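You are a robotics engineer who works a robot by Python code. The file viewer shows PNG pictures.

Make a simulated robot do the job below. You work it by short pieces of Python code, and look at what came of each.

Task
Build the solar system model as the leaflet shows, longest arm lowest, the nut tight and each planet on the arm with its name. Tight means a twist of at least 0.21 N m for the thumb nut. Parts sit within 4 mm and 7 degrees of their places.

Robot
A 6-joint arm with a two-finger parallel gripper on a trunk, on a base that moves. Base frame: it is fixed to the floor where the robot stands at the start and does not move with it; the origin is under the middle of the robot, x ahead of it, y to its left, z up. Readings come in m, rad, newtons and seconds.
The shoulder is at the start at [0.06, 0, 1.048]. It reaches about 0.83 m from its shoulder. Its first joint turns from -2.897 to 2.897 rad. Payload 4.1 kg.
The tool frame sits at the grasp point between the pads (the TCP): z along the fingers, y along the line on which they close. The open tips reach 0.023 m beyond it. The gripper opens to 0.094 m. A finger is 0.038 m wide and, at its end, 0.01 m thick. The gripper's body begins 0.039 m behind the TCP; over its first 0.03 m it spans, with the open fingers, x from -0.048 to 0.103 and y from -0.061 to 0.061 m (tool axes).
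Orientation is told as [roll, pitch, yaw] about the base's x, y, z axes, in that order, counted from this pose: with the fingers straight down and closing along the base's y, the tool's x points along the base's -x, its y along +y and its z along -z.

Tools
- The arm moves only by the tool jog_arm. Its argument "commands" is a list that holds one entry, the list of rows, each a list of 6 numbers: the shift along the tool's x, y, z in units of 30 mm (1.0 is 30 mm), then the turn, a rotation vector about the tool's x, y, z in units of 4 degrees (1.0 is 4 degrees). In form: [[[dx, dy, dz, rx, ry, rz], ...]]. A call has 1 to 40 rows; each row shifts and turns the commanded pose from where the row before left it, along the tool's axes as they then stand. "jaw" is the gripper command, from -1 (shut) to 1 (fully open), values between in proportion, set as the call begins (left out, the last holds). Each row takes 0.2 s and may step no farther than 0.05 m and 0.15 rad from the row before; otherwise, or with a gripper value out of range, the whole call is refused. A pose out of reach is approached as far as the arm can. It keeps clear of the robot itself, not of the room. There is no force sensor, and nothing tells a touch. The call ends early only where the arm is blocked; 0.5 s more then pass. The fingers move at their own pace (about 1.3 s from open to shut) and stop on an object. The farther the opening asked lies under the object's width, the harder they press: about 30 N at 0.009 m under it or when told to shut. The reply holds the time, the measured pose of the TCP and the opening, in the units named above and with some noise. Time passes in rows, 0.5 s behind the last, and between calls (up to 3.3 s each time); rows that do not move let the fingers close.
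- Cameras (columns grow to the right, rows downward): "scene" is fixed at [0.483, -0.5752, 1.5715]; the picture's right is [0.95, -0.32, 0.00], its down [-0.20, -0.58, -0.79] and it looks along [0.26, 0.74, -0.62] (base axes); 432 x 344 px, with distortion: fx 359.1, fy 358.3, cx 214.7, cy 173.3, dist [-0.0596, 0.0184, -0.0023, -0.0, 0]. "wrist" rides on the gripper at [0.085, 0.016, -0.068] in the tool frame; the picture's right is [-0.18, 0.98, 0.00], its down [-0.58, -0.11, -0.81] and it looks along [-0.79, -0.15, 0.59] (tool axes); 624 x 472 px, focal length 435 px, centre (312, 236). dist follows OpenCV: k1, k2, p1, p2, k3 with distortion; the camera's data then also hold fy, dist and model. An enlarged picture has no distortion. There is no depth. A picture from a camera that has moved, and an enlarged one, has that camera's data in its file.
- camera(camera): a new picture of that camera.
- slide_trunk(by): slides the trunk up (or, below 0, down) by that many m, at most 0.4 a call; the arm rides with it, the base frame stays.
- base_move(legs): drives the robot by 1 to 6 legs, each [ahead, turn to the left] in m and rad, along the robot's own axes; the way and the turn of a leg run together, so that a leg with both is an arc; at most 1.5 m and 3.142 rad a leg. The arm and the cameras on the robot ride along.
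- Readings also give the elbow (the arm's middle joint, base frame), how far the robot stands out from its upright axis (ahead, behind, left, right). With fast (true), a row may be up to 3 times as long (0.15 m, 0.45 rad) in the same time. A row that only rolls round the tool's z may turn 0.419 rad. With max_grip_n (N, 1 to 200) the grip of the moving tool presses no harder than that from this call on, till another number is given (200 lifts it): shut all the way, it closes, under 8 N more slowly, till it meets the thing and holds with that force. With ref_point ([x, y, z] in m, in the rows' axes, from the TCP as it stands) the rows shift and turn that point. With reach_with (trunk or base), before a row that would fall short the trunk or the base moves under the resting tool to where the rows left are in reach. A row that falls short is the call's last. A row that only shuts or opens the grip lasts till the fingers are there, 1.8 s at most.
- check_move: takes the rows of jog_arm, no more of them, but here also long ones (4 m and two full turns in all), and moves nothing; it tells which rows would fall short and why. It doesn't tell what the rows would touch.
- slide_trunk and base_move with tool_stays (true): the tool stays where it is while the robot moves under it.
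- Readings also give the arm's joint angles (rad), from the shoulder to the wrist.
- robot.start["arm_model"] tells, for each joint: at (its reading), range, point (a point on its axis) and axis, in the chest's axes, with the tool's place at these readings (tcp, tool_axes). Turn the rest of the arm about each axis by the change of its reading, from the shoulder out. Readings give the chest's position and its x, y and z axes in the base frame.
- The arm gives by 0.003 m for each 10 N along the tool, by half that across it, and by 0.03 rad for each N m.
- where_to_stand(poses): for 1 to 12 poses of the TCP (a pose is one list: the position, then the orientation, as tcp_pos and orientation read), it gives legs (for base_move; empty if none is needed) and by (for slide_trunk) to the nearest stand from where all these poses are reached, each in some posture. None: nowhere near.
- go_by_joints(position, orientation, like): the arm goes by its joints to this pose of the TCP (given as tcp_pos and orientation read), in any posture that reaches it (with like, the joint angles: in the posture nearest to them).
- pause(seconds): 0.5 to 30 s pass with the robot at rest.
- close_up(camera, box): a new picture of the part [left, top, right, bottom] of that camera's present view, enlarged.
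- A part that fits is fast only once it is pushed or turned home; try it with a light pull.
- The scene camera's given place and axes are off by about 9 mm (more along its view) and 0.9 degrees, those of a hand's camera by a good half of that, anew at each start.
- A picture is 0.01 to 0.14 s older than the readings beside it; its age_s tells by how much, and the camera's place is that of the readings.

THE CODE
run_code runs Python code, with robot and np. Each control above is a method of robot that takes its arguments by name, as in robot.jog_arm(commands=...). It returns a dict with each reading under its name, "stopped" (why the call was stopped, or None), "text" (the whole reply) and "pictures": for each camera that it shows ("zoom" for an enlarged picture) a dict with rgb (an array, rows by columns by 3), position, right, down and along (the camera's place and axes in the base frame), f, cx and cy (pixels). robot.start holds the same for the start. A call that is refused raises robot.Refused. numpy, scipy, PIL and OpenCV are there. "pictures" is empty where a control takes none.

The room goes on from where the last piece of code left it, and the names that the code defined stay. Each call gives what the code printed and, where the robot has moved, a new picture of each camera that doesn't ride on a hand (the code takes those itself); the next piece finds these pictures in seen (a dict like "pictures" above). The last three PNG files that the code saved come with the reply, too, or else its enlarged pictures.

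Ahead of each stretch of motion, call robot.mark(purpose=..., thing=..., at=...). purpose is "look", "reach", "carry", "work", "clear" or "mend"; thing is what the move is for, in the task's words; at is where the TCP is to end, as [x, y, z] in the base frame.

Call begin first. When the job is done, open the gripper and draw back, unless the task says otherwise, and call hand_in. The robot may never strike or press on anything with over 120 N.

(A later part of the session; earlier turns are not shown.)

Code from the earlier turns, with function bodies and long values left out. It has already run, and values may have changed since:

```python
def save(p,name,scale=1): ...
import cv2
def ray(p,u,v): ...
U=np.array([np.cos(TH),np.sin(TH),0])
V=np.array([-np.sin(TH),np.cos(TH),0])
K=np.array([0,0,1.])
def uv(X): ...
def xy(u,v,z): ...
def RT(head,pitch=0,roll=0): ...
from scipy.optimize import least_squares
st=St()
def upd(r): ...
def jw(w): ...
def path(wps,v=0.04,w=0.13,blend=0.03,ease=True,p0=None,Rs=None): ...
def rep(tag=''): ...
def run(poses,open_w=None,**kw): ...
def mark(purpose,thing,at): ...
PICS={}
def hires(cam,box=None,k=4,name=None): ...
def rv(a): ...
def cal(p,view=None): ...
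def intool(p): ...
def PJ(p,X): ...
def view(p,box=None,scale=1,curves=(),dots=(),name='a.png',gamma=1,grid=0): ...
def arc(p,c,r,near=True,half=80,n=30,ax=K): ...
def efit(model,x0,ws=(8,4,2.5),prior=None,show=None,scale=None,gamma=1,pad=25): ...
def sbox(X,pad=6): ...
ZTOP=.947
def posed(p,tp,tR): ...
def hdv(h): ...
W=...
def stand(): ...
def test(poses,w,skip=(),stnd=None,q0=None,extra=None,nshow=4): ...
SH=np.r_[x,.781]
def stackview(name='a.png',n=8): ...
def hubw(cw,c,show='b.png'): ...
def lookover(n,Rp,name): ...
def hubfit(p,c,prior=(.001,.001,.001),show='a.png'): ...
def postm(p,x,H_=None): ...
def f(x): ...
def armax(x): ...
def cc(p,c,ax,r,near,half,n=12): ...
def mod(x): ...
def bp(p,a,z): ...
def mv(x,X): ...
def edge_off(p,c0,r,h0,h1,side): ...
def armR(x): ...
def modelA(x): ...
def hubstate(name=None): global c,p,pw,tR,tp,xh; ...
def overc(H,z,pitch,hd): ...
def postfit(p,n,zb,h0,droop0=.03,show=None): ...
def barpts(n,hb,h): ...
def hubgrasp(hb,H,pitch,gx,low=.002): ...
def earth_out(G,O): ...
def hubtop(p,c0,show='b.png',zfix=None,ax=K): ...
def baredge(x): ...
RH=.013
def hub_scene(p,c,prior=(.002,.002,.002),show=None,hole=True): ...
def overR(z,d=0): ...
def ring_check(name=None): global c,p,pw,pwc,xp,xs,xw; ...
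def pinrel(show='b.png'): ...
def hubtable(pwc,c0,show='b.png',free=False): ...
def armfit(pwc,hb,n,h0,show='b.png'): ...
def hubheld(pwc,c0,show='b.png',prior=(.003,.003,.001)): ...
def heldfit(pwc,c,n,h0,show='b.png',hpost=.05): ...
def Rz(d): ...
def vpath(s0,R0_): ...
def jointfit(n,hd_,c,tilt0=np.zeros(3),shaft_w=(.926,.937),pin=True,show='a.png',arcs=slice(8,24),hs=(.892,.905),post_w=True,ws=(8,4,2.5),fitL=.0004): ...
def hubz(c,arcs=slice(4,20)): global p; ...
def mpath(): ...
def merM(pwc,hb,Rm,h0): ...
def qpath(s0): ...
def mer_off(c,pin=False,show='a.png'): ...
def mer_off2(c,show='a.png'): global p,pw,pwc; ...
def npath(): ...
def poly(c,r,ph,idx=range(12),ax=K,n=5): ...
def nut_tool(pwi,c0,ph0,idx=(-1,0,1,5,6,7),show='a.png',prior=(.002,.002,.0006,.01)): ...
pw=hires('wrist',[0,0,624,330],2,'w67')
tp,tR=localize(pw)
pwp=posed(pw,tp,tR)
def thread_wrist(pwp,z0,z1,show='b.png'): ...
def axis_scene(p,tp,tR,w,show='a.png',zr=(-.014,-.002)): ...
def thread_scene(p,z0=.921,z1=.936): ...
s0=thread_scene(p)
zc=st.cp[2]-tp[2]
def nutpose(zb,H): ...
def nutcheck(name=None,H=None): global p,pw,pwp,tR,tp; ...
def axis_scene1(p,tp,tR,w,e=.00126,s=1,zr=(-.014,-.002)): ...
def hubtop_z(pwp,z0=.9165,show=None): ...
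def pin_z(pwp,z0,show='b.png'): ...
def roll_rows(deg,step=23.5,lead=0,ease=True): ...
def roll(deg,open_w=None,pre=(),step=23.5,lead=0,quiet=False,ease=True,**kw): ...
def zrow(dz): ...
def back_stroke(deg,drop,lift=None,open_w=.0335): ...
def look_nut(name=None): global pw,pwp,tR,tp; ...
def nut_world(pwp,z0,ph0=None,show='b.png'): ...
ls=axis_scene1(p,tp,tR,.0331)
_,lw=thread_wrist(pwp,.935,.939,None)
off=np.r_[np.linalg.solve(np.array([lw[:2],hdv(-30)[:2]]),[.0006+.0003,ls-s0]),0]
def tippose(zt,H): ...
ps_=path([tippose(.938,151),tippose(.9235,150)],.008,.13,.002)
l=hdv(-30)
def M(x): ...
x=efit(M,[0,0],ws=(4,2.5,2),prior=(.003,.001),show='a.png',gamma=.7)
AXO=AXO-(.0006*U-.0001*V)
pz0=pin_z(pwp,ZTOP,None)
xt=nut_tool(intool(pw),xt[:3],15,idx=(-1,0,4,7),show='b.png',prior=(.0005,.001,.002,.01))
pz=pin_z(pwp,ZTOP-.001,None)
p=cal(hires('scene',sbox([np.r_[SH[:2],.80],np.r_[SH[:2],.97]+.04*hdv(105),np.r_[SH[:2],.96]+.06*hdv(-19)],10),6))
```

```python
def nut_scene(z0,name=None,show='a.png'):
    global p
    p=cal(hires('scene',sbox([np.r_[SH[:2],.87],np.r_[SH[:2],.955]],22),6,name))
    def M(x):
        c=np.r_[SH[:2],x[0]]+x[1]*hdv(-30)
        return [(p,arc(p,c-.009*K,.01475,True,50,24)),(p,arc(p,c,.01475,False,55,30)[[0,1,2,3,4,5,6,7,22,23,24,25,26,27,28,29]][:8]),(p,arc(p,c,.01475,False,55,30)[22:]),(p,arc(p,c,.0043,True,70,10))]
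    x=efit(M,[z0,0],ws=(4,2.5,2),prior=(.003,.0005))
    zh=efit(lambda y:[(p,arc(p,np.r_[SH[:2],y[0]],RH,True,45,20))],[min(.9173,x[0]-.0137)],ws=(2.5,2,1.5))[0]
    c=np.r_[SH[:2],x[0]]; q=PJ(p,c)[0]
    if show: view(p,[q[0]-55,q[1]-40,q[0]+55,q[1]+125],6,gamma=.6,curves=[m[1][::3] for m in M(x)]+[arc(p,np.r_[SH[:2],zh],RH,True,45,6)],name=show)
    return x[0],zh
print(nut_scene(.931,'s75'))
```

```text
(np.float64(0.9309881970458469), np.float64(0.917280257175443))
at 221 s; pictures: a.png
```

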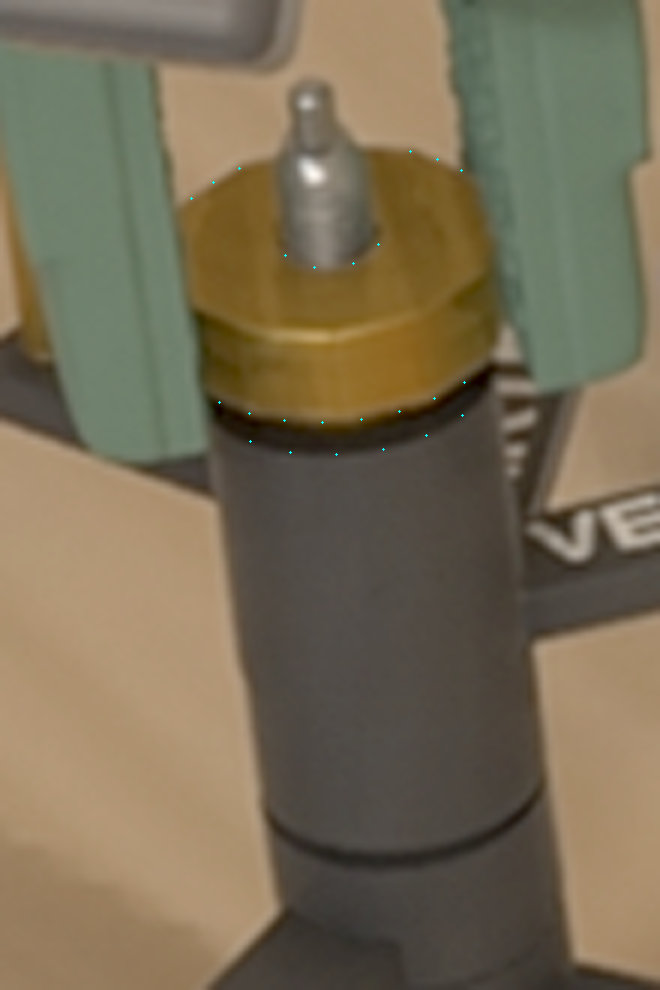

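```python
BOXS=sbox([np.r_[SH[:2],.78]+.05*hdv(200),np.r_[SH[:2],.955],np.r_[SH[:2],.9]+.06*hdv(-19)],10)
ref=cal(hires('scene',BOXS,6,'s76'))
FE={'mer':np.r_[SH[:2],.905]+.040*hdv(107)+.003*hdv(197),'ven':np.r_[SH[:2],.892]+.054*hdv(-19),'mars':np.r_[SH[:2],.86]+.09*hdv(-158.4),'dial':np.r_[SH[:2],.775]+.06*hdv(-60)}
def shifts(p):
    out={}
    for k,X in FE.items():
        a=PJ(ref,X)[0]; b=PJ(p,X)[0]; hw=9 if k=='mer' else 16
        A=cv2.getRectSubPix(cv2.cvtColor(ref['rgb'],cv2.COLOR_RGB2GRAY),(2*hw+1,2*hw+1),tuple(a)); B=cv2.getRectSubPix(cv2.cvtColor(p['rgb'],cv2.COLOR_RGB2GRAY),(2*hw+25,2*hw+25),tuple(b))
        m=cv2.matchTemplate(cv2.resize(B,None,fx=4,fy=4,interpolation=cv2.INTER_CUBIC),cv2.resize(A,None,fx=4,fy=4,interpolation=cv2.INTER_CUBIC),cv2.TM_CCOEFF_NORMED); _,v,_,loc=cv2.minMaxLoc(m); s=(np.array(loc)-48)/4
        r_=X-SH; r_[2]=0; J=np.array([PJ(ref,X+np.cross(K,r_)*np.radians(1))[0]-a,PJ(ref,X+.001*K)[0]-a]).T; d=np.linalg.solve(J,s)
        out[k]=(round(float(d[0]),1),round(float(d[1]),1),round(v,2))
    return out
def nut_phase(c0=np.array([0,.0002,.0145]),name=None):
    global pw
    pw=hires('wrist',[232,105,388,223],4,name); pi_=intool(pw); best=None
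    def pe(c,ph,ks):
        f=lambda a:c+.015*np.array([np.cos(np.radians(a)),np.sin(np.radians(a)),0])
        return [np.linspace(f(ph+30*k-15)*.85+f(ph+30*k+15)*.15,f(ph+30*k-15)*.15+f(ph+30*k+15)*.85,6) for k in ks]
    for ph in(-12,-4.5,3,10.5):
        M=lambda x:[(pi_,e_) for e_ in pe(x[:3]+[0,0,.009],x[3]*1e3,(-1,0,1))]+[(pi_,e_) for e_ in pe(x[:3],x[3]*1e3,(5,7))]
        x=efit(M,np.r_[c0,ph*1e-3],ws=(20,10,5,3),prior=(.0007,.0007,.002,.03)); sc=sum(e[2].sum() for e in efit.E)/(.3+efit.med)
        if best is None or sc>best[0]: best=(sc,x)
    x=best[1]; view(pi_,scale=1.2,curves=[m[1] for m in M(x)],gamma=.8,name='b.png'); return x[:3]*1e3,(x[3]*1e3+15)%30-15
zt=.931; LOG=[]
def cycle(deg=86,force=15,dz=-.0003,backdeg=None):
    global zt
    roll(-(backdeg or deg),open_w=.0335,pre=[[0]*6,zrow(dz)] if abs(dz)>.0006 else [[0]*6],quiet=True,step=22)
    q7a=st.q[6]
    r=robot.jog_arm(commands=[[[0]*6]+([zrow(dz)] if abs(dz)<=.0006 else [])+roll_rows(deg,20)],jaw=-1,max_grip_n=force); upd(r); st.cp=st.cp+(dz*K if abs(dz)<=.0006 else 0); st.H-=deg; st.cR=RT(st.H)
    if r['stopped']: print('STOPPED',r['text'])
    zt,zh=nut_scene(zt-.0003); s=shifts(cal(hires('scene',BOXS,6))); c_,ph=nut_phase()
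    LOG.append((st.H,zt,zh,ph,st.q[6])); print('t',st.r['time'],'H',st.H,'nut %.4f hub %.4f'%(zt,zh),'intool',c_.round(1),'phase %.1f'%ph,'q7',q7a,st.q[6],'open',st.r['opening'],s); return s,ph
print(nut_phase())
cycle(dz=.0008)
```

```text
(array([ 0.2714,  0.3125, 15.4805]), np.float64(-7.197207774976744))
t 225.7 H 64 nut 0.9307 hub 0.9167 intool [ 0.3  0.3 14.4] phase -8.1 q7 -2.566 -1.052 open 0.0272 {'mer': (0.2, 0.4, 1.0), 'ven': (-0.0, 0.0, 1.0), 'mars': (0.0, -0.0, 1.0), 'dial': (-0.0, -0.0, 1.0)}
at 226 s; pictures: scene, a.png, b.png
```

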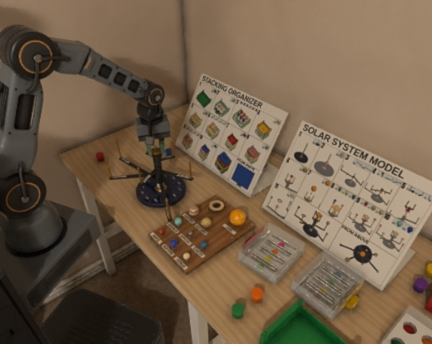

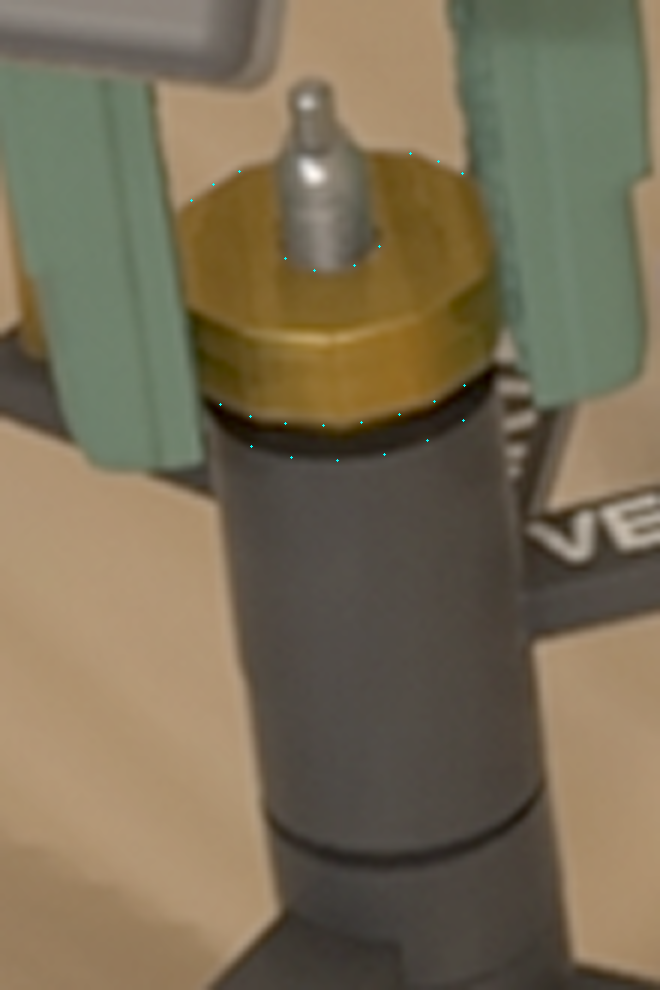

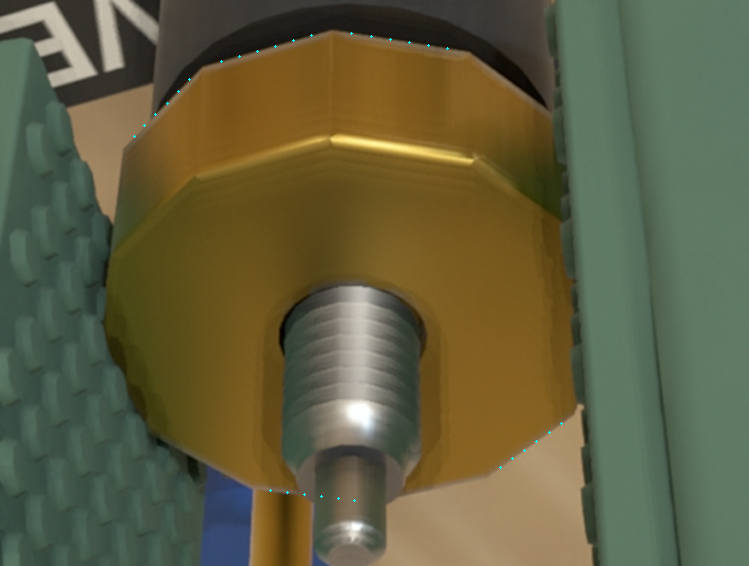

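```python
def wpic():
    p_=hires('wrist',[0,0,624,290],2); return p_
def wrel(a,b):
    "small motion of the tool between two wrist pictures taken at the same commanded heading: rotation (mrad, base axes), shift (mm)"
    A=cv2.cvtColor(a['rgb'],cv2.COLOR_RGB2GRAY); B=cv2.cvtColor(b['rgb'],cv2.COLOR_RGB2GRAY)
    f=lambda I:cv2.normalize(cv2.GaussianBlur(I.astype('f4'),(0,0),1.2)/(cv2.GaussianBlur(I.astype('f4'),(0,0),12)+8),None,0,255,cv2.NORM_MINMAX).astype('uint8')
    g=lambda I:np.clip(128+200*(cv2.GaussianBlur(I.astype('f4'),(0,0),1.2)/(cv2.GaussianBlur(I.astype('f4'),(0,0),12)+8)-1),0,255).astype('uint8')
    A,B=g(A),g(B); m=np.full(A.shape,255,'uint8'); m[150:,230:900]=0; m[:,470:780]=0; m[530:]=0
    P=cv2.goodFeaturesToTrack(A,300,.05,10,mask=m,blockSize=7); Q,s_,e=cv2.calcOpticalFlowPyrLK(A,B,P,None,winSize=(21,21),maxLevel=2); ok=s_[:,0]>0; P=P[ok,0]+.5; Q=Q[ok,0]+.5
    pa=posed(a,a['cp'],a['cR']); X=[]
    for u_ in P:
        o,d=ray(pa,*u_); t=(.79-o[2])/min(d[2],-.15); X.append(o+d*t)
    X=np.array(X)
    r=least_squares(lambda x:np.r_[((PJ(posed(b,b['cp']+x[3:],rv(x[:3])@b['cR']),X)-Q)/.4).ravel(),x[3:]/.0004],np.zeros(6),x_scale=1e-3,loss='cauchy')
    return (r.x[:3]*1e3).round(1),(r.x[3:]*1e3).round(2),len(X),round(float(np.median(abs(r.fun))),2)
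def wshot(): a=wpic(); a['cp']=st.cp-zc*K+(np.r_[SH[:2],0]-AXO); a['cR']=st.cR.copy(); return a
WREF=wshot(); save(WREF,'c.png')
for i in range(2):
    s,ph=cycle(); w_=wrel(WREF,wshot()); print('twist',w_)
    if abs(s['mer'][0])>3 or w_[0][2]>3: break
```

```text
t 230.9 H 64 nut 0.9304 hub 0.9167 intool [ 0.4  0.3 14.3] phase -8.3 q7 -2.562 -1.058 open 0.0274 {'mer': (-0.1, 0.3, 1.0), 'ven': (0.1, -0.2, 1.0), 'mars': (0.0, -0.0, 1.0), 'dial': (-0.0, -0.0, 1.0)}
twist (array([1.5, 2.3, 3. ]), array([ 0.07,  0.17, -0.41]), 61, 0.22)
t 236.1 H 64 nut 0.9301 hub 0.9167 intool [-0.1  0.3 14.7] phase -7.7 q7 -2.56 -1.061 open 0.0273 {'mer': (0.2, 0.4, 1.0), 'ven': (0.1, -0.2, 1.0), 'mars': (-0.0, -0.2, 1.0), 'dial': (-0.0, -0.0, 1.0)}
twist (array([ 2.1, -1.3, 11.2]), array([-0.17, -0.37, -0.23]), 57, 0.54)
at 236 s; pictures: scene, c.png, a.png, b.png
```

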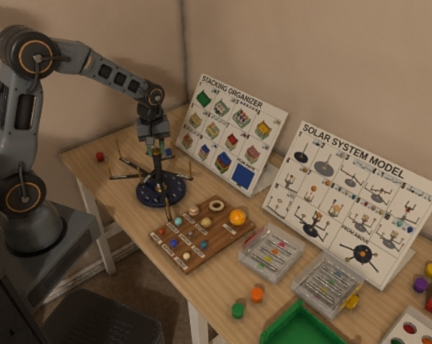

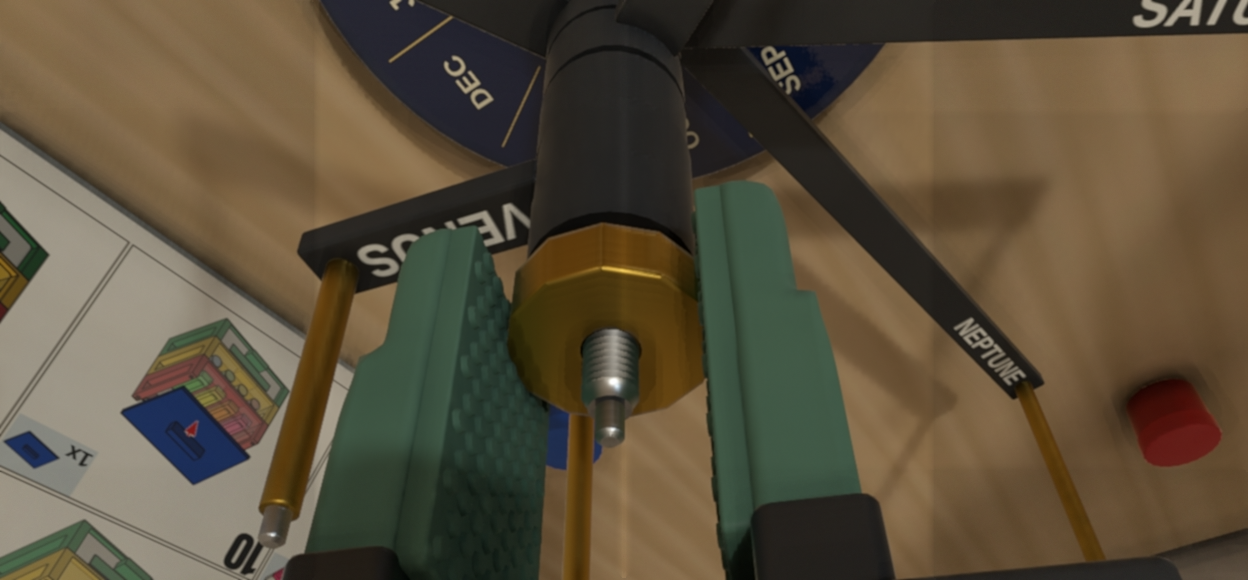

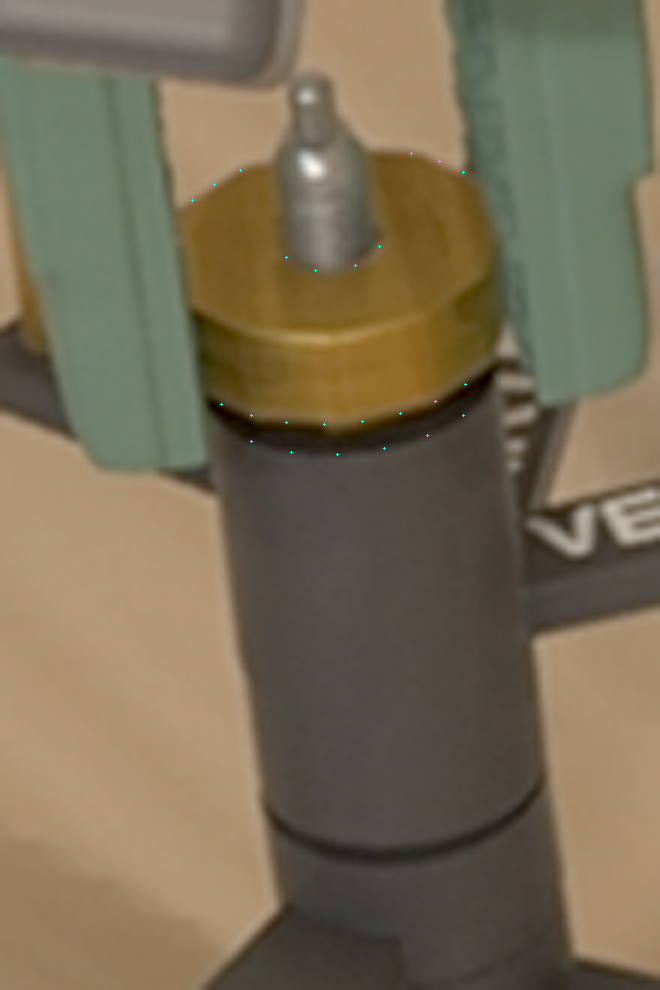

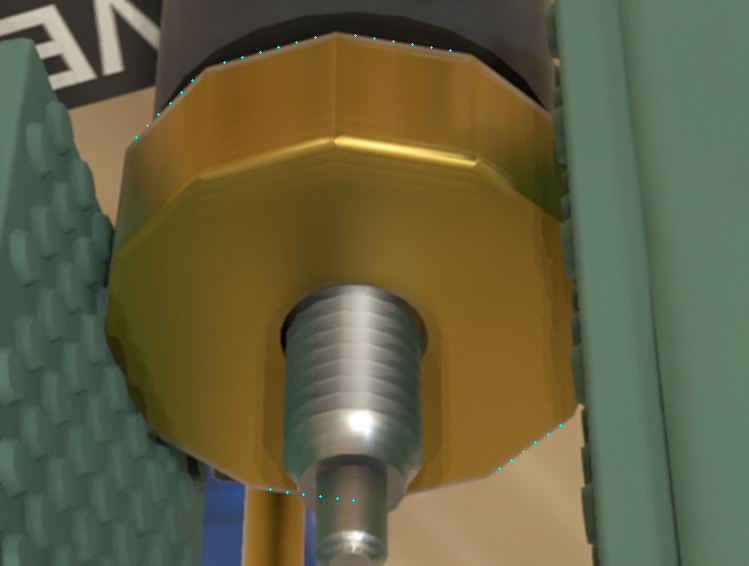

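```python
def release_twist():
    a=wshot(); q=st.q[6]; r=robot.jog_arm(commands=[[[0]*6]],jaw=jw(.0335)); upd(r); b=wshot(); w_=wrel(b,a); print('spring-back',w_,'-> %.2f N m'%(w_[0][2]/30),'q7',q,st.q[6],'vs ref',wrel(WREF,b)[0]); return w_[0][2]/30
release_twist(); print(nut_phase())
```

```text
spring-back (array([ 3.8, -2.2,  6.8]), array([ 0.88, -1.05, -1.87]), 63, 0.73) -> 0.23 N m q7 -1.061 -1.056 vs ref [0.  0.  4.5]
(array([ 0.4504, -1.0283, 15.7648]), np.float64(-7.6381834859140705))
at 237 s; pictures: scene, b.png
```

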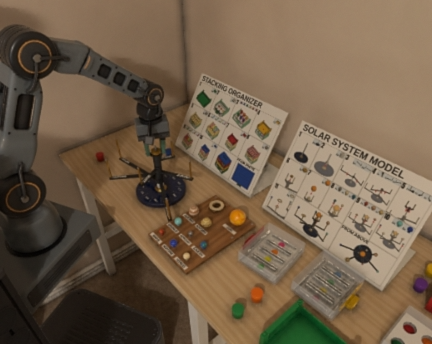

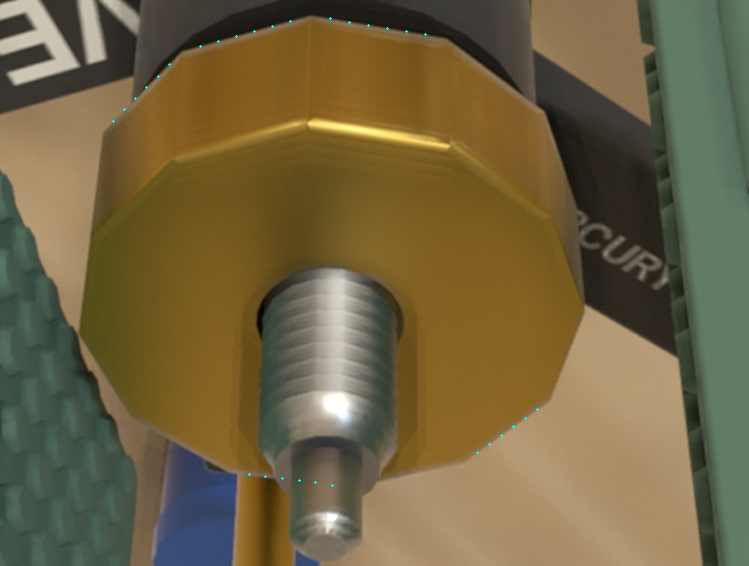

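```python
d=st.cR@[.0001,-.0008,.0007]; AXO=AXO+np.r_[d[:2],0]
roll(-86,pre=[list(st.cR.T@d/.03)+[0,0,0]],step=22)
print(nut_phase(np.array([0,0,.015])))
```

```text
t 238.7 uv [0.6961 0.1169 0.946 ] err mm [-1.8 -2.   2.9] mrad [ 1.  -0.1  9.1] open 0.0334 q [ 0.403  0.302  0.     1.977  0.     0.862 -2.569] stop None
(array([-0.037 ,  0.1362, 14.0733]), np.float64(-10.808988704118427))
at 239 s; pictures: scene, b.png
```

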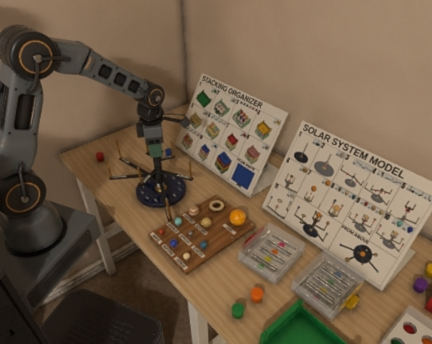

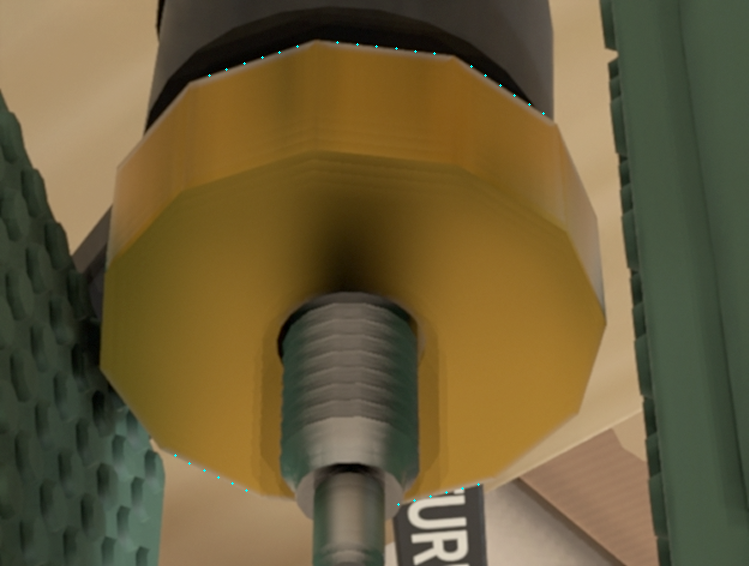

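```python
tp,tR=st.cp-zc*K+(np.r_[SH[:2],0]-AXO),st.cR
p=cal(hires('scene',sbox([tp+.03*K,tp-.05*K],22),6))
def M(x): return [(p,np.linspace(tp+tR@[s*.0196,.026,-.016],tp+tR@[s*.0196,.026,-.003],12)+l*(x[0])) for s in(1,)]+[(p,np.linspace(tp+tR@[-.012,.0265,.023],tp+tR@[.012,.0265,.023],12)+K*x[1])]
x=efit(M,[0,0],ws=(5,2.5,2),prior=(.003,.003),show='a.png',gamma=.7,pad=50); print(x*1e3,s0*1e3,'tp z',tp[2])
```

```text
[0.247  0.4493] -0.15515353698270984 tp z 0.9440000000000001
at 239 s; pictures: a.png
```

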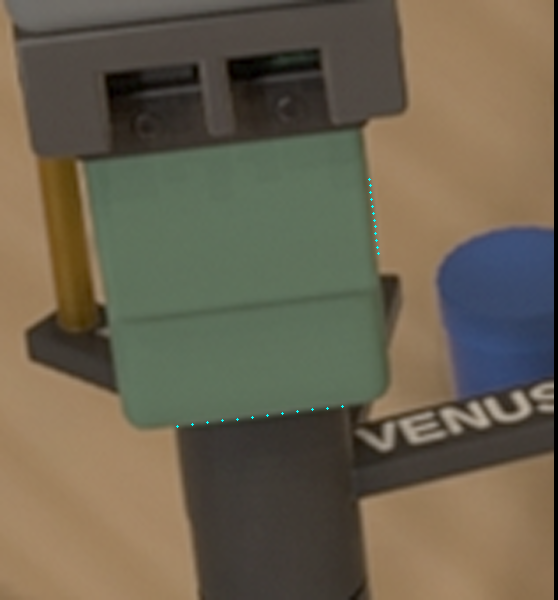

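```python
ph_open=-10.8
def nut_heading(ph,H): return (H+180-ph+15)%30-15   # heading of a flat's normal, table frame
h_before=nut_heading(ph_open,st.H)
r=robot.jog_arm(commands=[[[0]*6]+roll_rows(40,15)],jaw=-1,max_grip_n=15); upd(r); st.H-=40; st.cR=RT(st.H); rep()
c_,ph=nut_phase(); print(c_,ph,'nut heading',h_before,'->',nut_heading(ph,st.H))
print(shifts(cal(hires('scene',BOXS,6))))
```

```text
t 241.2 uv [0.6963 0.1172 0.9458] err mm [-1.6 -1.7  2.7] mrad [-1.4  0.1  7.2] open 0.0271 q [ 0.401  0.302  0.     1.977  0.     0.862 -1.866] stop None
[-0.1019  0.301  14.1152] -7.72980767560798 nut heading 10.800000000000011 -> -2.270192324392042
{'mer': (1.1, 0.6, 0.82), 'ven': (0.1, -0.2, 1.0), 'mars': (-0.0, -0.2, 0.99), 'dial': (-0.0, -0.0, 1.0)}
at 241 s; pictures: scene, b.png
```

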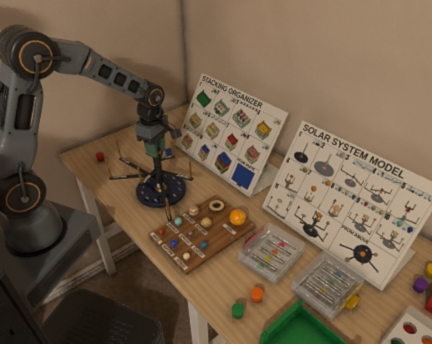

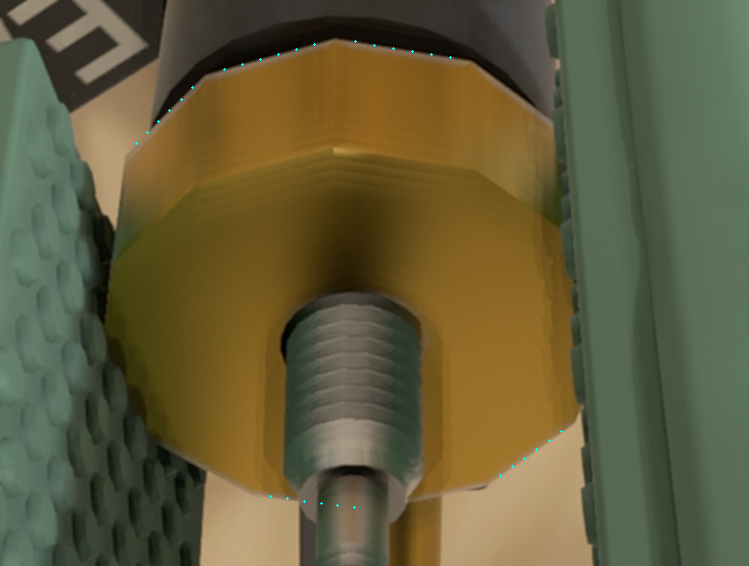

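```python
def status():
    global zt
    zt,zh=nut_scene(zt-.0002); s=shifts(cal(hires('scene',BOXS,6))); c_,ph=nut_phase(); w_=wrel(WREF,wshot()) if abs(st.H-64)<.1 else None
    LOG.append((st.H,zt,zh,ph,st.q[6])); print('t',st.r['time'],'H',st.H,'nut %.5f hub %.4f'%(zt,zh),'intool',c_.round(1),'phase %.1f'%ph,'q7',st.q[6],'open',st.r['opening'],s,'twist',w_); return s,ph,w_
roll(46,step=16,quiet=True); status()
```

```text
t 242.4 H 64 nut 0.92980 hub 0.9166 intool [-0.2  0.3 14.2] phase -7.9 q7 -1.066 open 0.0271 {'mer': (0.2, 0.4, 1.0), 'ven': (0.1, -0.2, 1.0), 'mars': (-0.0, -0.2, 1.0), 'dial': (-0.0, -0.0, 1.0)} twist (array([ 4. , -0.7, 10.3]), array([-0.11, -0.49, -0.61]), 57, 0.65)
at 242 s; pictures: scene, a.png, b.png
```

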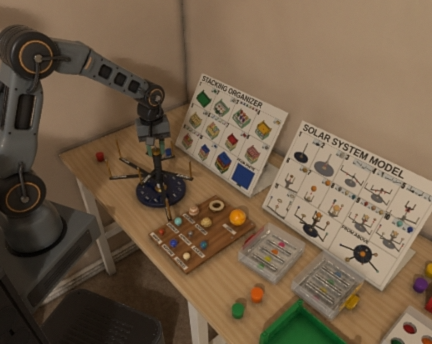

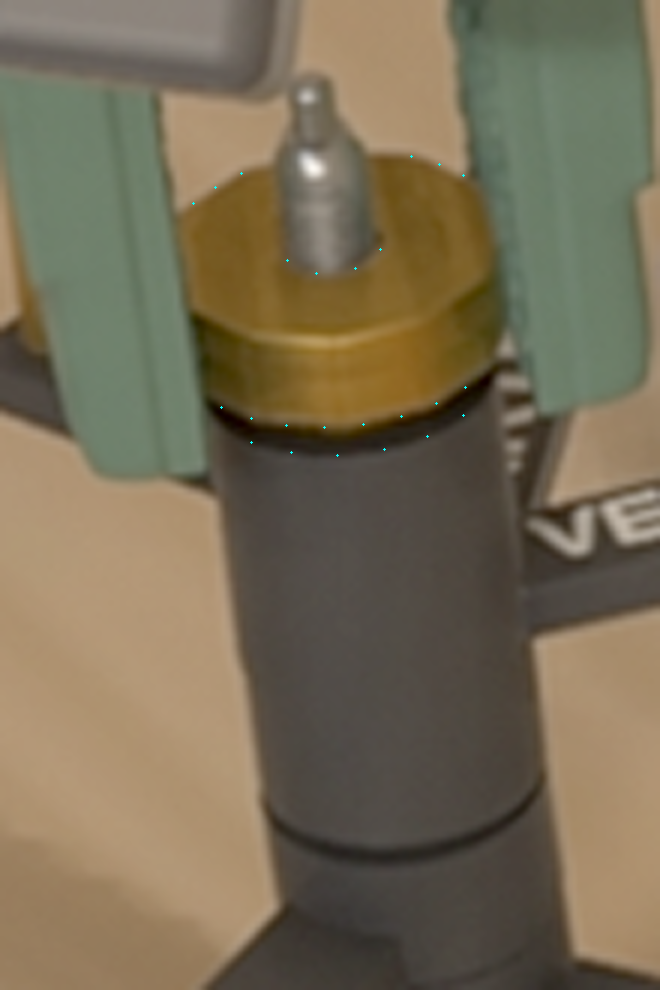

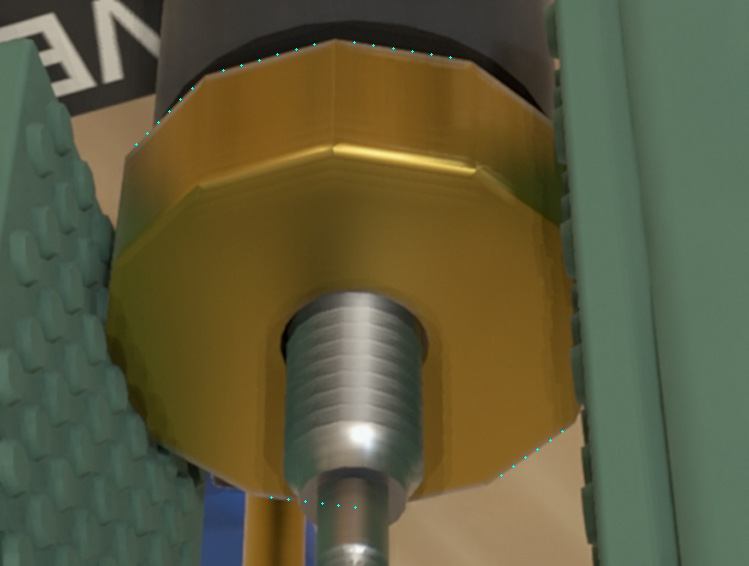

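```python
def cycle(deg=86,force=15,dz=-.0003):
    roll(-deg,open_w=.0335,pre=[[0]*6],quiet=True,step=22)
    r=robot.jog_arm(commands=[[[0]*6]+([zrow(dz)] if dz else [])+roll_rows(deg,20)],jaw=-1,max_grip_n=force); upd(r); st.cp=st.cp+dz*K; st.H-=deg; st.cR=RT(st.H)
    if r['stopped']: print('STOPPED',r['text'])
    return status()
for i in range(3):
    z_=zt; s,ph,w_=cycle(dz=0 if i<2 else -.0003)
    if abs(s['mer'][0])>3 or w_[0][2]>16 or z_-zt<.0002 or abs(abs(ph)-7.8)>2 or st.r['stopped']: print('stop'); break
```

```text
t 247.4 H 64 nut 0.92948 hub 0.9162 intool [-0.3  0.3 14.6] phase -7.6 q7 -1.059 open 0.0274 {'mer': (0.3, 0.1, 1.0), 'ven': (0.1, -0.2, 1.0), 'mars': (-0.1, -0.4, 0.98), 'dial': (-0.0, -0.0, 1.0)} twist (array([ 2.4, -0.1,  2.2]), array([ 0.01, -0.24, -0.13]), 61, 0.35)
t 252.3 H 64 nut 0.92918 hub 0.9158 intool [-0.1  0.3 14.5] phase -8.0 q7 -1.063 open 0.0275 {'mer': (0.3, -0.0, 1.0), 'ven': (0.6, -0.4, 1.0), 'mars': (-0.1, -0.4, 0.98), 'dial': (-0.0, -0.0, 1.0)} twist (array([1.8, 0.5, 4. ]), array([-0.  ,  0.18, -0.59]), 59, 0.3)
t 258.8 H 64 nut 0.92886 hub 0.9152 intool [ 0.2  0.3 14.6] phase -7.4 q7 -1.061 open 0.027 {'mer': (0.0, -0.1, 1.0), 'ven': (-0.0, 0.0, 1.0), 'mars': (-0.1, -0.4, 0.98), 'dial': (-0.0, -0.0, 1.0)} twist (array([-0.2, -0.3,  5.1]), array([ 0.01,  0.44, -0.44]), 58, 0.42)
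at 259 s; pictures: scene, a.png, b.png
```

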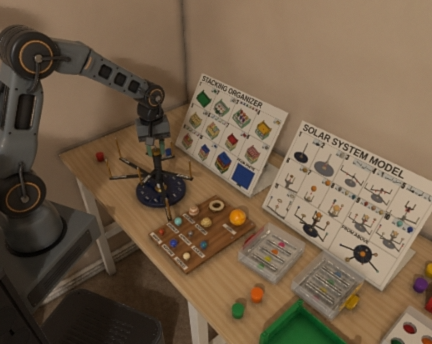

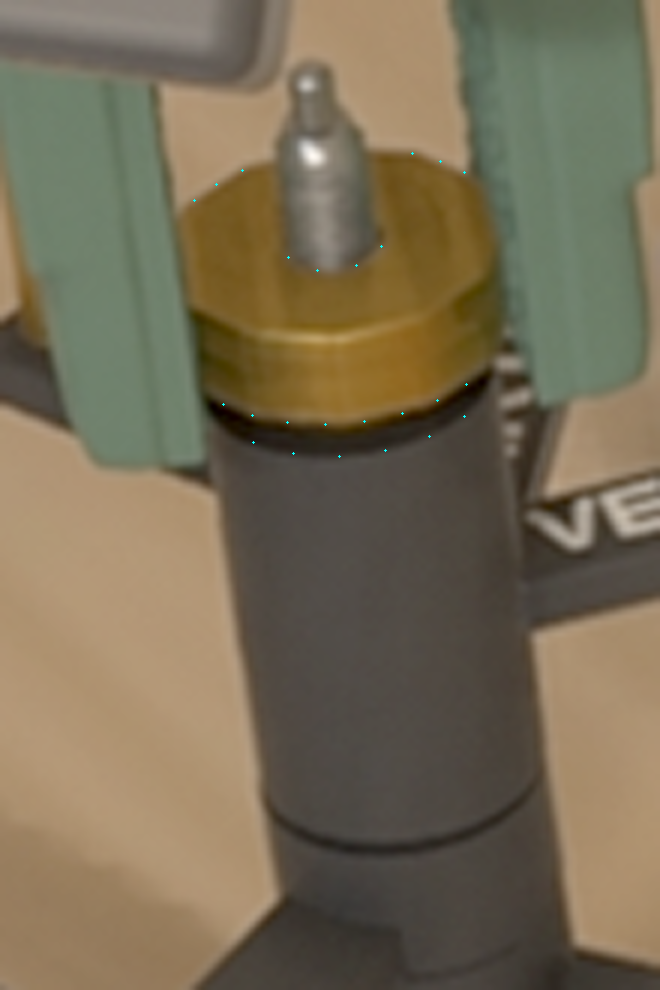

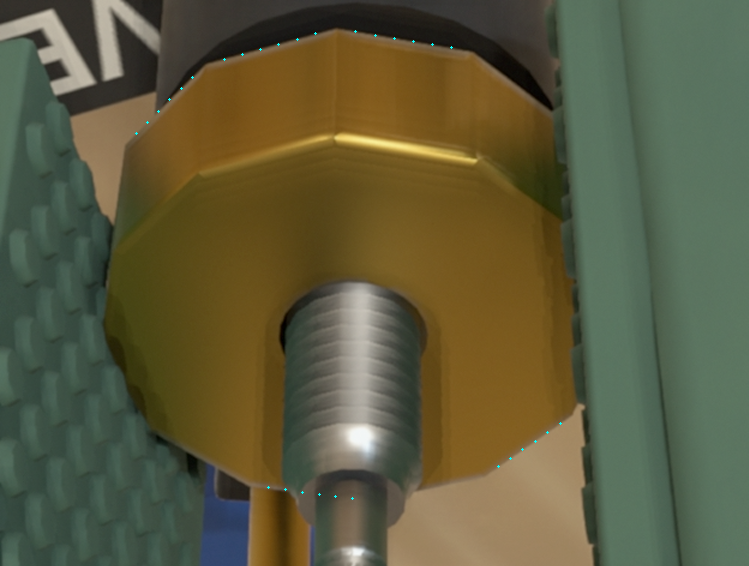

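```python
for i in range(4):
    z_=zt; s,ph,w_=cycle(dz=-.0003)
    if abs(s['mer'][0])>3 or w_[0][2]>14 or z_-zt<.00022 or abs(abs(ph)-7.8)>2 or st.r['stopped']: print('stop'); break
```

```text
t 265.0 H 64 nut 0.92852 hub 0.9147 intool [-0.   0.4 15.1] phase -7.3 q7 -1.068 open 0.0274 {'mer': (-0.0, -0.0, 0.99), 'ven': (0.1, -0.2, 0.99), 'mars': (-0.1, -0.4, 0.98), 'dial': (-0.0, -0.0, 1.0)} twist (array([ 2.3, -0.8, 10.2]), array([-0.21, -0.09,  0.22]), 56, 0.49)
t 269.7 H 64 nut 0.92823 hub 0.9143 intool [ 0.1  0.3 14.6] phase -7.6 q7 -1.072 open 0.0274 {'mer': (-0.3, 0.0, 0.99), 'ven': (-0.4, -0.4, 0.99), 'mars': (-0.2, -0.6, 0.97), 'dial': (-0.0, -0.0, 1.0)} twist (array([-13. ,  -2.7,   9.6]), array([-0.94,  2.53,  0.59]), 57, 0.59)
t 274.5 H 64 nut 0.92793 hub 0.9140 intool [-0.   0.3 14.9] phase -7.5 q7 -1.061 open 0.0275 {'mer': (-0.6, -0.3, 0.99), 'ven': (-0.8, -0.7, 0.99), 'mars': (-0.2, -0.6, 0.98), 'dial': (-0.0, -0.0, 1.0)} twist (array([-4. , -1.3,  6.6]), array([-0.09,  0.61,  0.24]), 57, 0.48)
t 279.1 H 64 nut 0.92761 hub 0.9136 intool [-0.   0.3 15.1] phase -7.6 q7 -1.068 open 0.0274 {'mer': (-0.8, -0.5, 0.99), 'ven': (-1.3, -0.5, 0.99), 'mars': (-0.1, -0.1, 0.99), 'dial': (-0.0, -0.0, 1.0)} twist (array([-3.8, -0.6, 14. ]), array([-0.35,  0.87,  0.3 ]), 57, 0.7)
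at 279 s; pictures: scene, a.png, b.png
```

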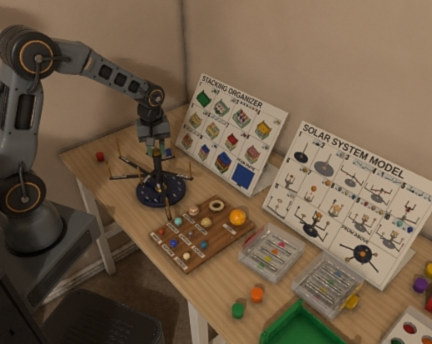

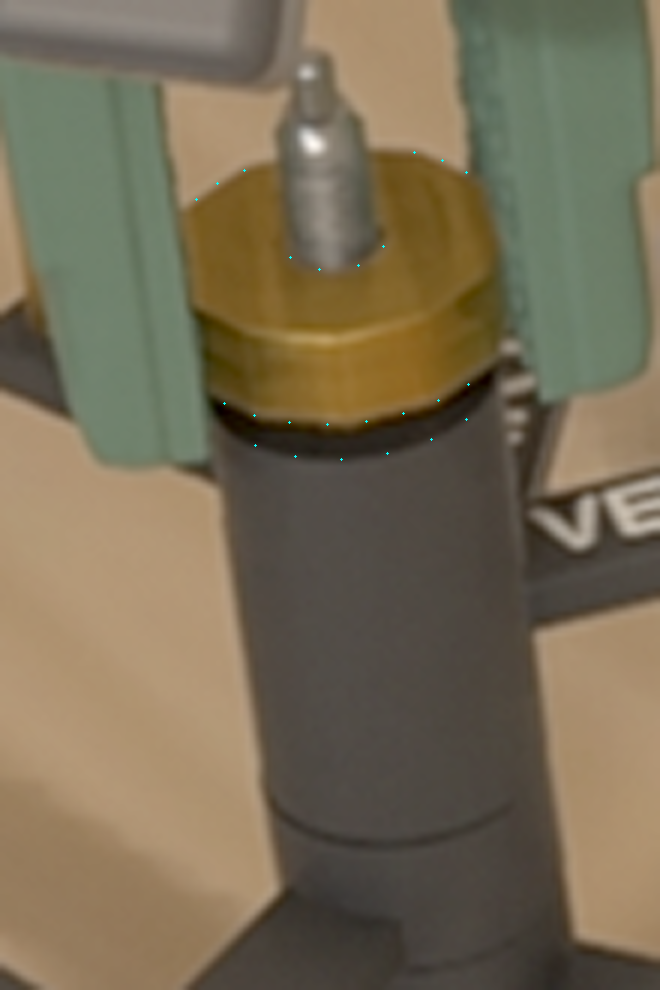

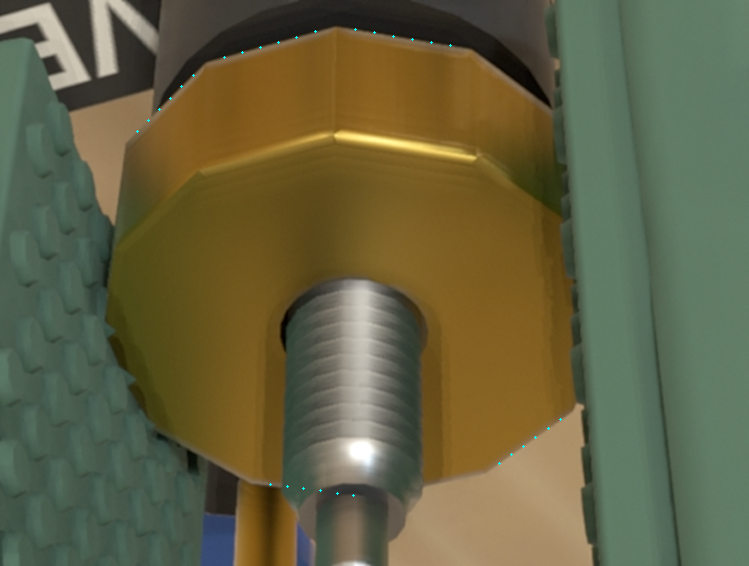

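```python
for i in range(3):
    z_=zt; s,ph,w_=cycle(dz=-.0003)
    if abs(s['mer'][0])>3 or w_[0][2]>17 or z_-zt<.00024 or abs(abs(ph)-7.6)>1.2 or st.r['stopped']: print('stop'); break
```

```text
t 283.5 H 64 nut 0.92726 hub 0.9132 intool [-0.1  0.3 15.5] phase -7.8 q7 -1.059 open 0.0272 {'mer': (-1.0, -0.9, 0.98), 'ven': (-1.8, -0.4, 0.99), 'mars': (-0.3, 0.3, 0.97), 'dial': (-0.0, -0.0, 1.0)} twist (array([-8.8, -2.1,  7.9]), array([-0.35,  0.71,  1.05]), 57, 0.72)
t 288.0 H 64 nut 0.92698 hub 0.9130 intool [-0.1  0.3 15.1] phase -8.1 q7 -1.066 open 0.0274 {'mer': (-1.2, -1.3, 0.98), 'ven': (-1.7, -0.8, 0.99), 'mars': (0.0, 1.0, 0.96), 'dial': (-0.0, -0.0, 1.0)} twist (array([-5.4, -0. , 12. ]), array([-0.18,  0.79, -0.04]), 57, 1.97)
t 293.2 H 64 nut 0.92668 hub 0.9129 intool [-0.5  0.3 14.6] phase -7.6 q7 -1.07 open 0.0272 {'mer': (-1.7, -1.7, 0.97), 'ven': (-2.8, -0.4, 0.99), 'mars': (0.2, 1.6, 0.94), 'dial': (-0.0, -0.0, 1.0)} twist (array([-4.6,  1.8, 12.2]), array([-0.16,  0.46, -0.67]), 58, 2.47)
at 293 s; pictures: scene, a.png, b.png
```

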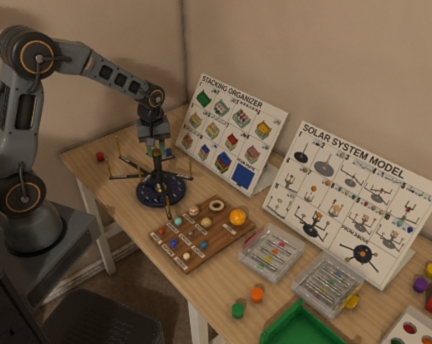

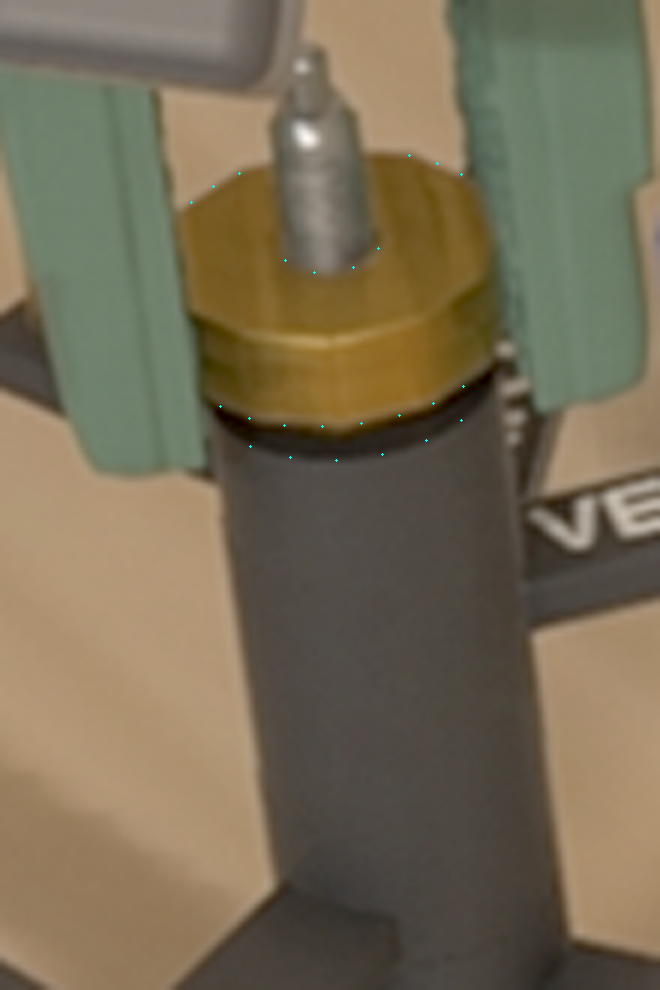

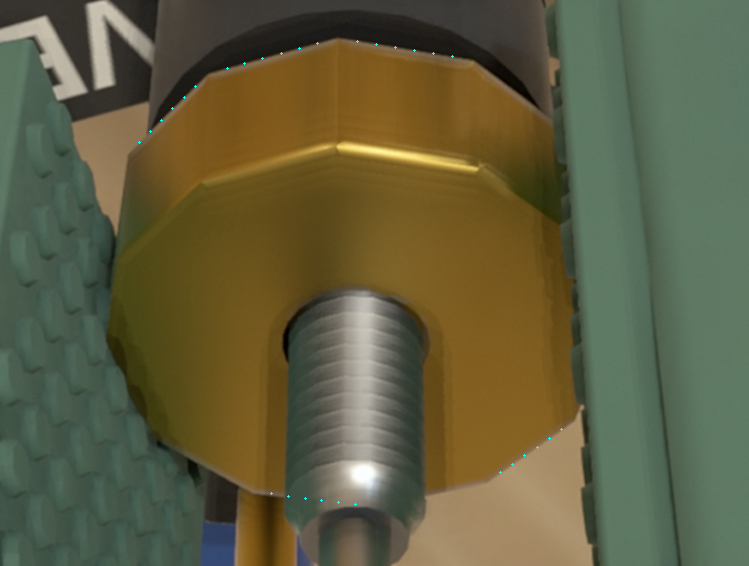

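```python
for i in range(2):
    z_=zt; s,ph,w_=cycle(dz=0 if i==0 else -.0003)
    if abs(s['mer'][0])>4 or w_[0][2]>17 or z_-zt<.00024 or abs(abs(ph)-7.6)>1.2 or st.r['stopped']: print('stop'); break
```

```text
t 298.2 H 64 nut 0.92641 hub 0.9126 intool [-0.6  0.3 15.4] phase -11.5 q7 -1.077 open 0.0279 {'mer': (-2.6, -2.0, 0.94), 'ven': (-3.1, -0.9, 0.99), 'mars': (-0.0, 1.5, 0.92), 'dial': (-0.0, -0.0, 1.0)} twist (array([ 2.8,  6.2, 12.1]), array([ 1.27,  1.8 , -1.05]), 57, 8.34)
stop
at 298 s; pictures: scene, a.png, b.png
```

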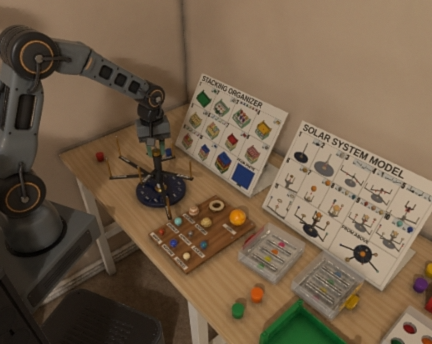

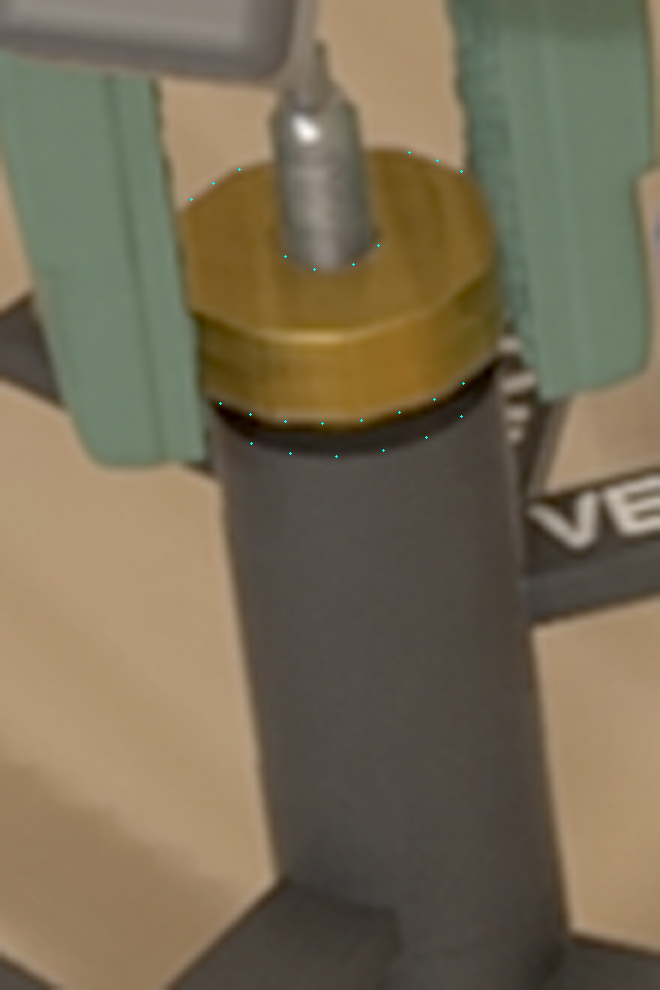

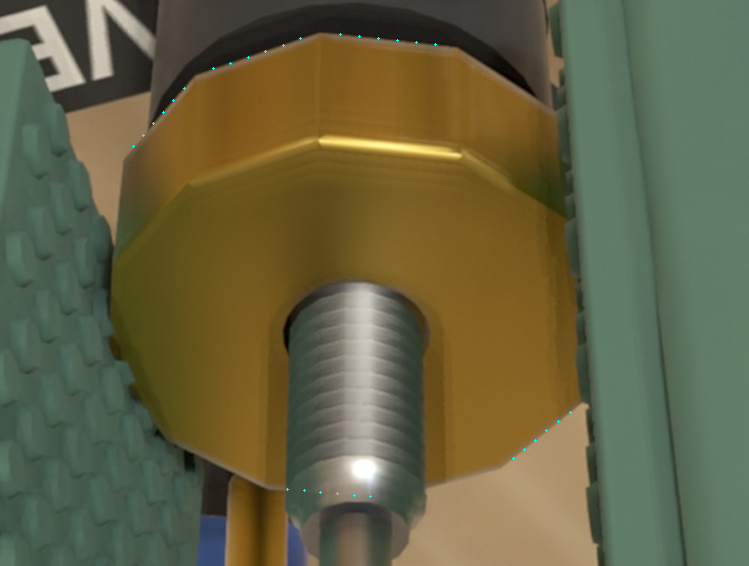

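```python
def wrel(a,b,show=None):
    A=cv2.cvtColor(a['rgb'],cv2.COLOR_RGB2GRAY); B=cv2.cvtColor(b['rgb'],cv2.COLOR_RGB2GRAY)
    g=lambda I:np.clip(128+200*(cv2.GaussianBlur(I.astype('f4'),(0,0),1.2)/(cv2.GaussianBlur(I.astype('f4'),(0,0),12)+8)-1),0,255).astype('uint8')
    A,B=g(A),g(B); pa=posed(a,a['cp'],a['cR']); m=np.full(A.shape,255,'uint8'); m[140:,235:935]=0; m[:,470:780]=0; m[480:,170:1000]=0; m[540:]=0
    for n in('nep','sat','ven','ear','mer','jup','mars','ura'):
        for X in W[n][:,:3]:
            d=(X-pa['position'])@pa['along']
            if d>.02: u_=PJ(pa,X)[0]; cv2.circle(m,(int(u_[0]),int(u_[1])),int(pa['f']*.009/d)+8,0,-1)
    P=cv2.goodFeaturesToTrack(A,300,.02,8,mask=m,blockSize=7); Q,s_,e=cv2.calcOpticalFlowPyrLK(A,B,P,None,winSize=(21,21),maxLevel=2); ok=s_[:,0]>0; P=P[ok,0]+.5; Q=Q[ok,0]+.5
    X=[]
    for u_ in P:
        o,d=ray(pa,*u_); t=(.765-o[2])/min(d[2],-.15); x=o+d*t; ux=uv(x)
        if ux[0]>.9 and ux[1]<.313:
            nl=U*.26-K*.145; t=((xy(.9,0,.76)-o)@nl)/(d@nl); x=o+d*t
        X.append(x)
    X=np.array(X)
    r=least_squares(lambda x:np.r_[((PJ(posed(b,b['cp']+x[3:],rv(x[:3])@b['cR']),X)-Q)/.3).ravel(),x[3:]/.001],np.zeros(6),x_scale=1e-3,loss='cauchy')
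    if show: view(a,dots=[P],name=show)
    return (r.x[:3]*1e3).round(1),(r.x[3:]*1e3).round(2),len(X),round(float(np.median(abs(r.fun))),2)
A_=wshot(); qa=st.q.copy(); ca,pha=nut_phase()
r=robot.jog_arm(commands=[[[0]*6]],jaw=jw(.0335)); upd(r); B_=wshot(); cb,phb=nut_phase()
w_=wrel(B_,A_,'c.png'); print(w_,qa-st.q,ca,cb,pha,phb)
ch,hd=stand(); rr=st.cp-(ch+.06*np.array([np.cos(hd),np.sin(hd),0])); j1=np.cross(rr,w_[1]*1e-3)[2]/(rr[:2]@rr[:2])*1e3; print('J1 part',j1,'twist N m',(w_[0][2]-j1)/30,w_[0][2]/30)
```

```text
(array([-0. ,  0.3,  1.6]), array([0.04, 0.03, 0.06]), 52, 0.05) [0. 0. 0. 0. 0. 0. 0.] [-0.6515  0.301  15.4864] [-0.2882  0.3543 14.9316] -11.500304377291084 -11.248805181816167
J1 part 0.02331785359578669 twist N m 0.05255607154680711 0.05333333333333334
at 299 s; pictures: scene, b.png, c.png
```

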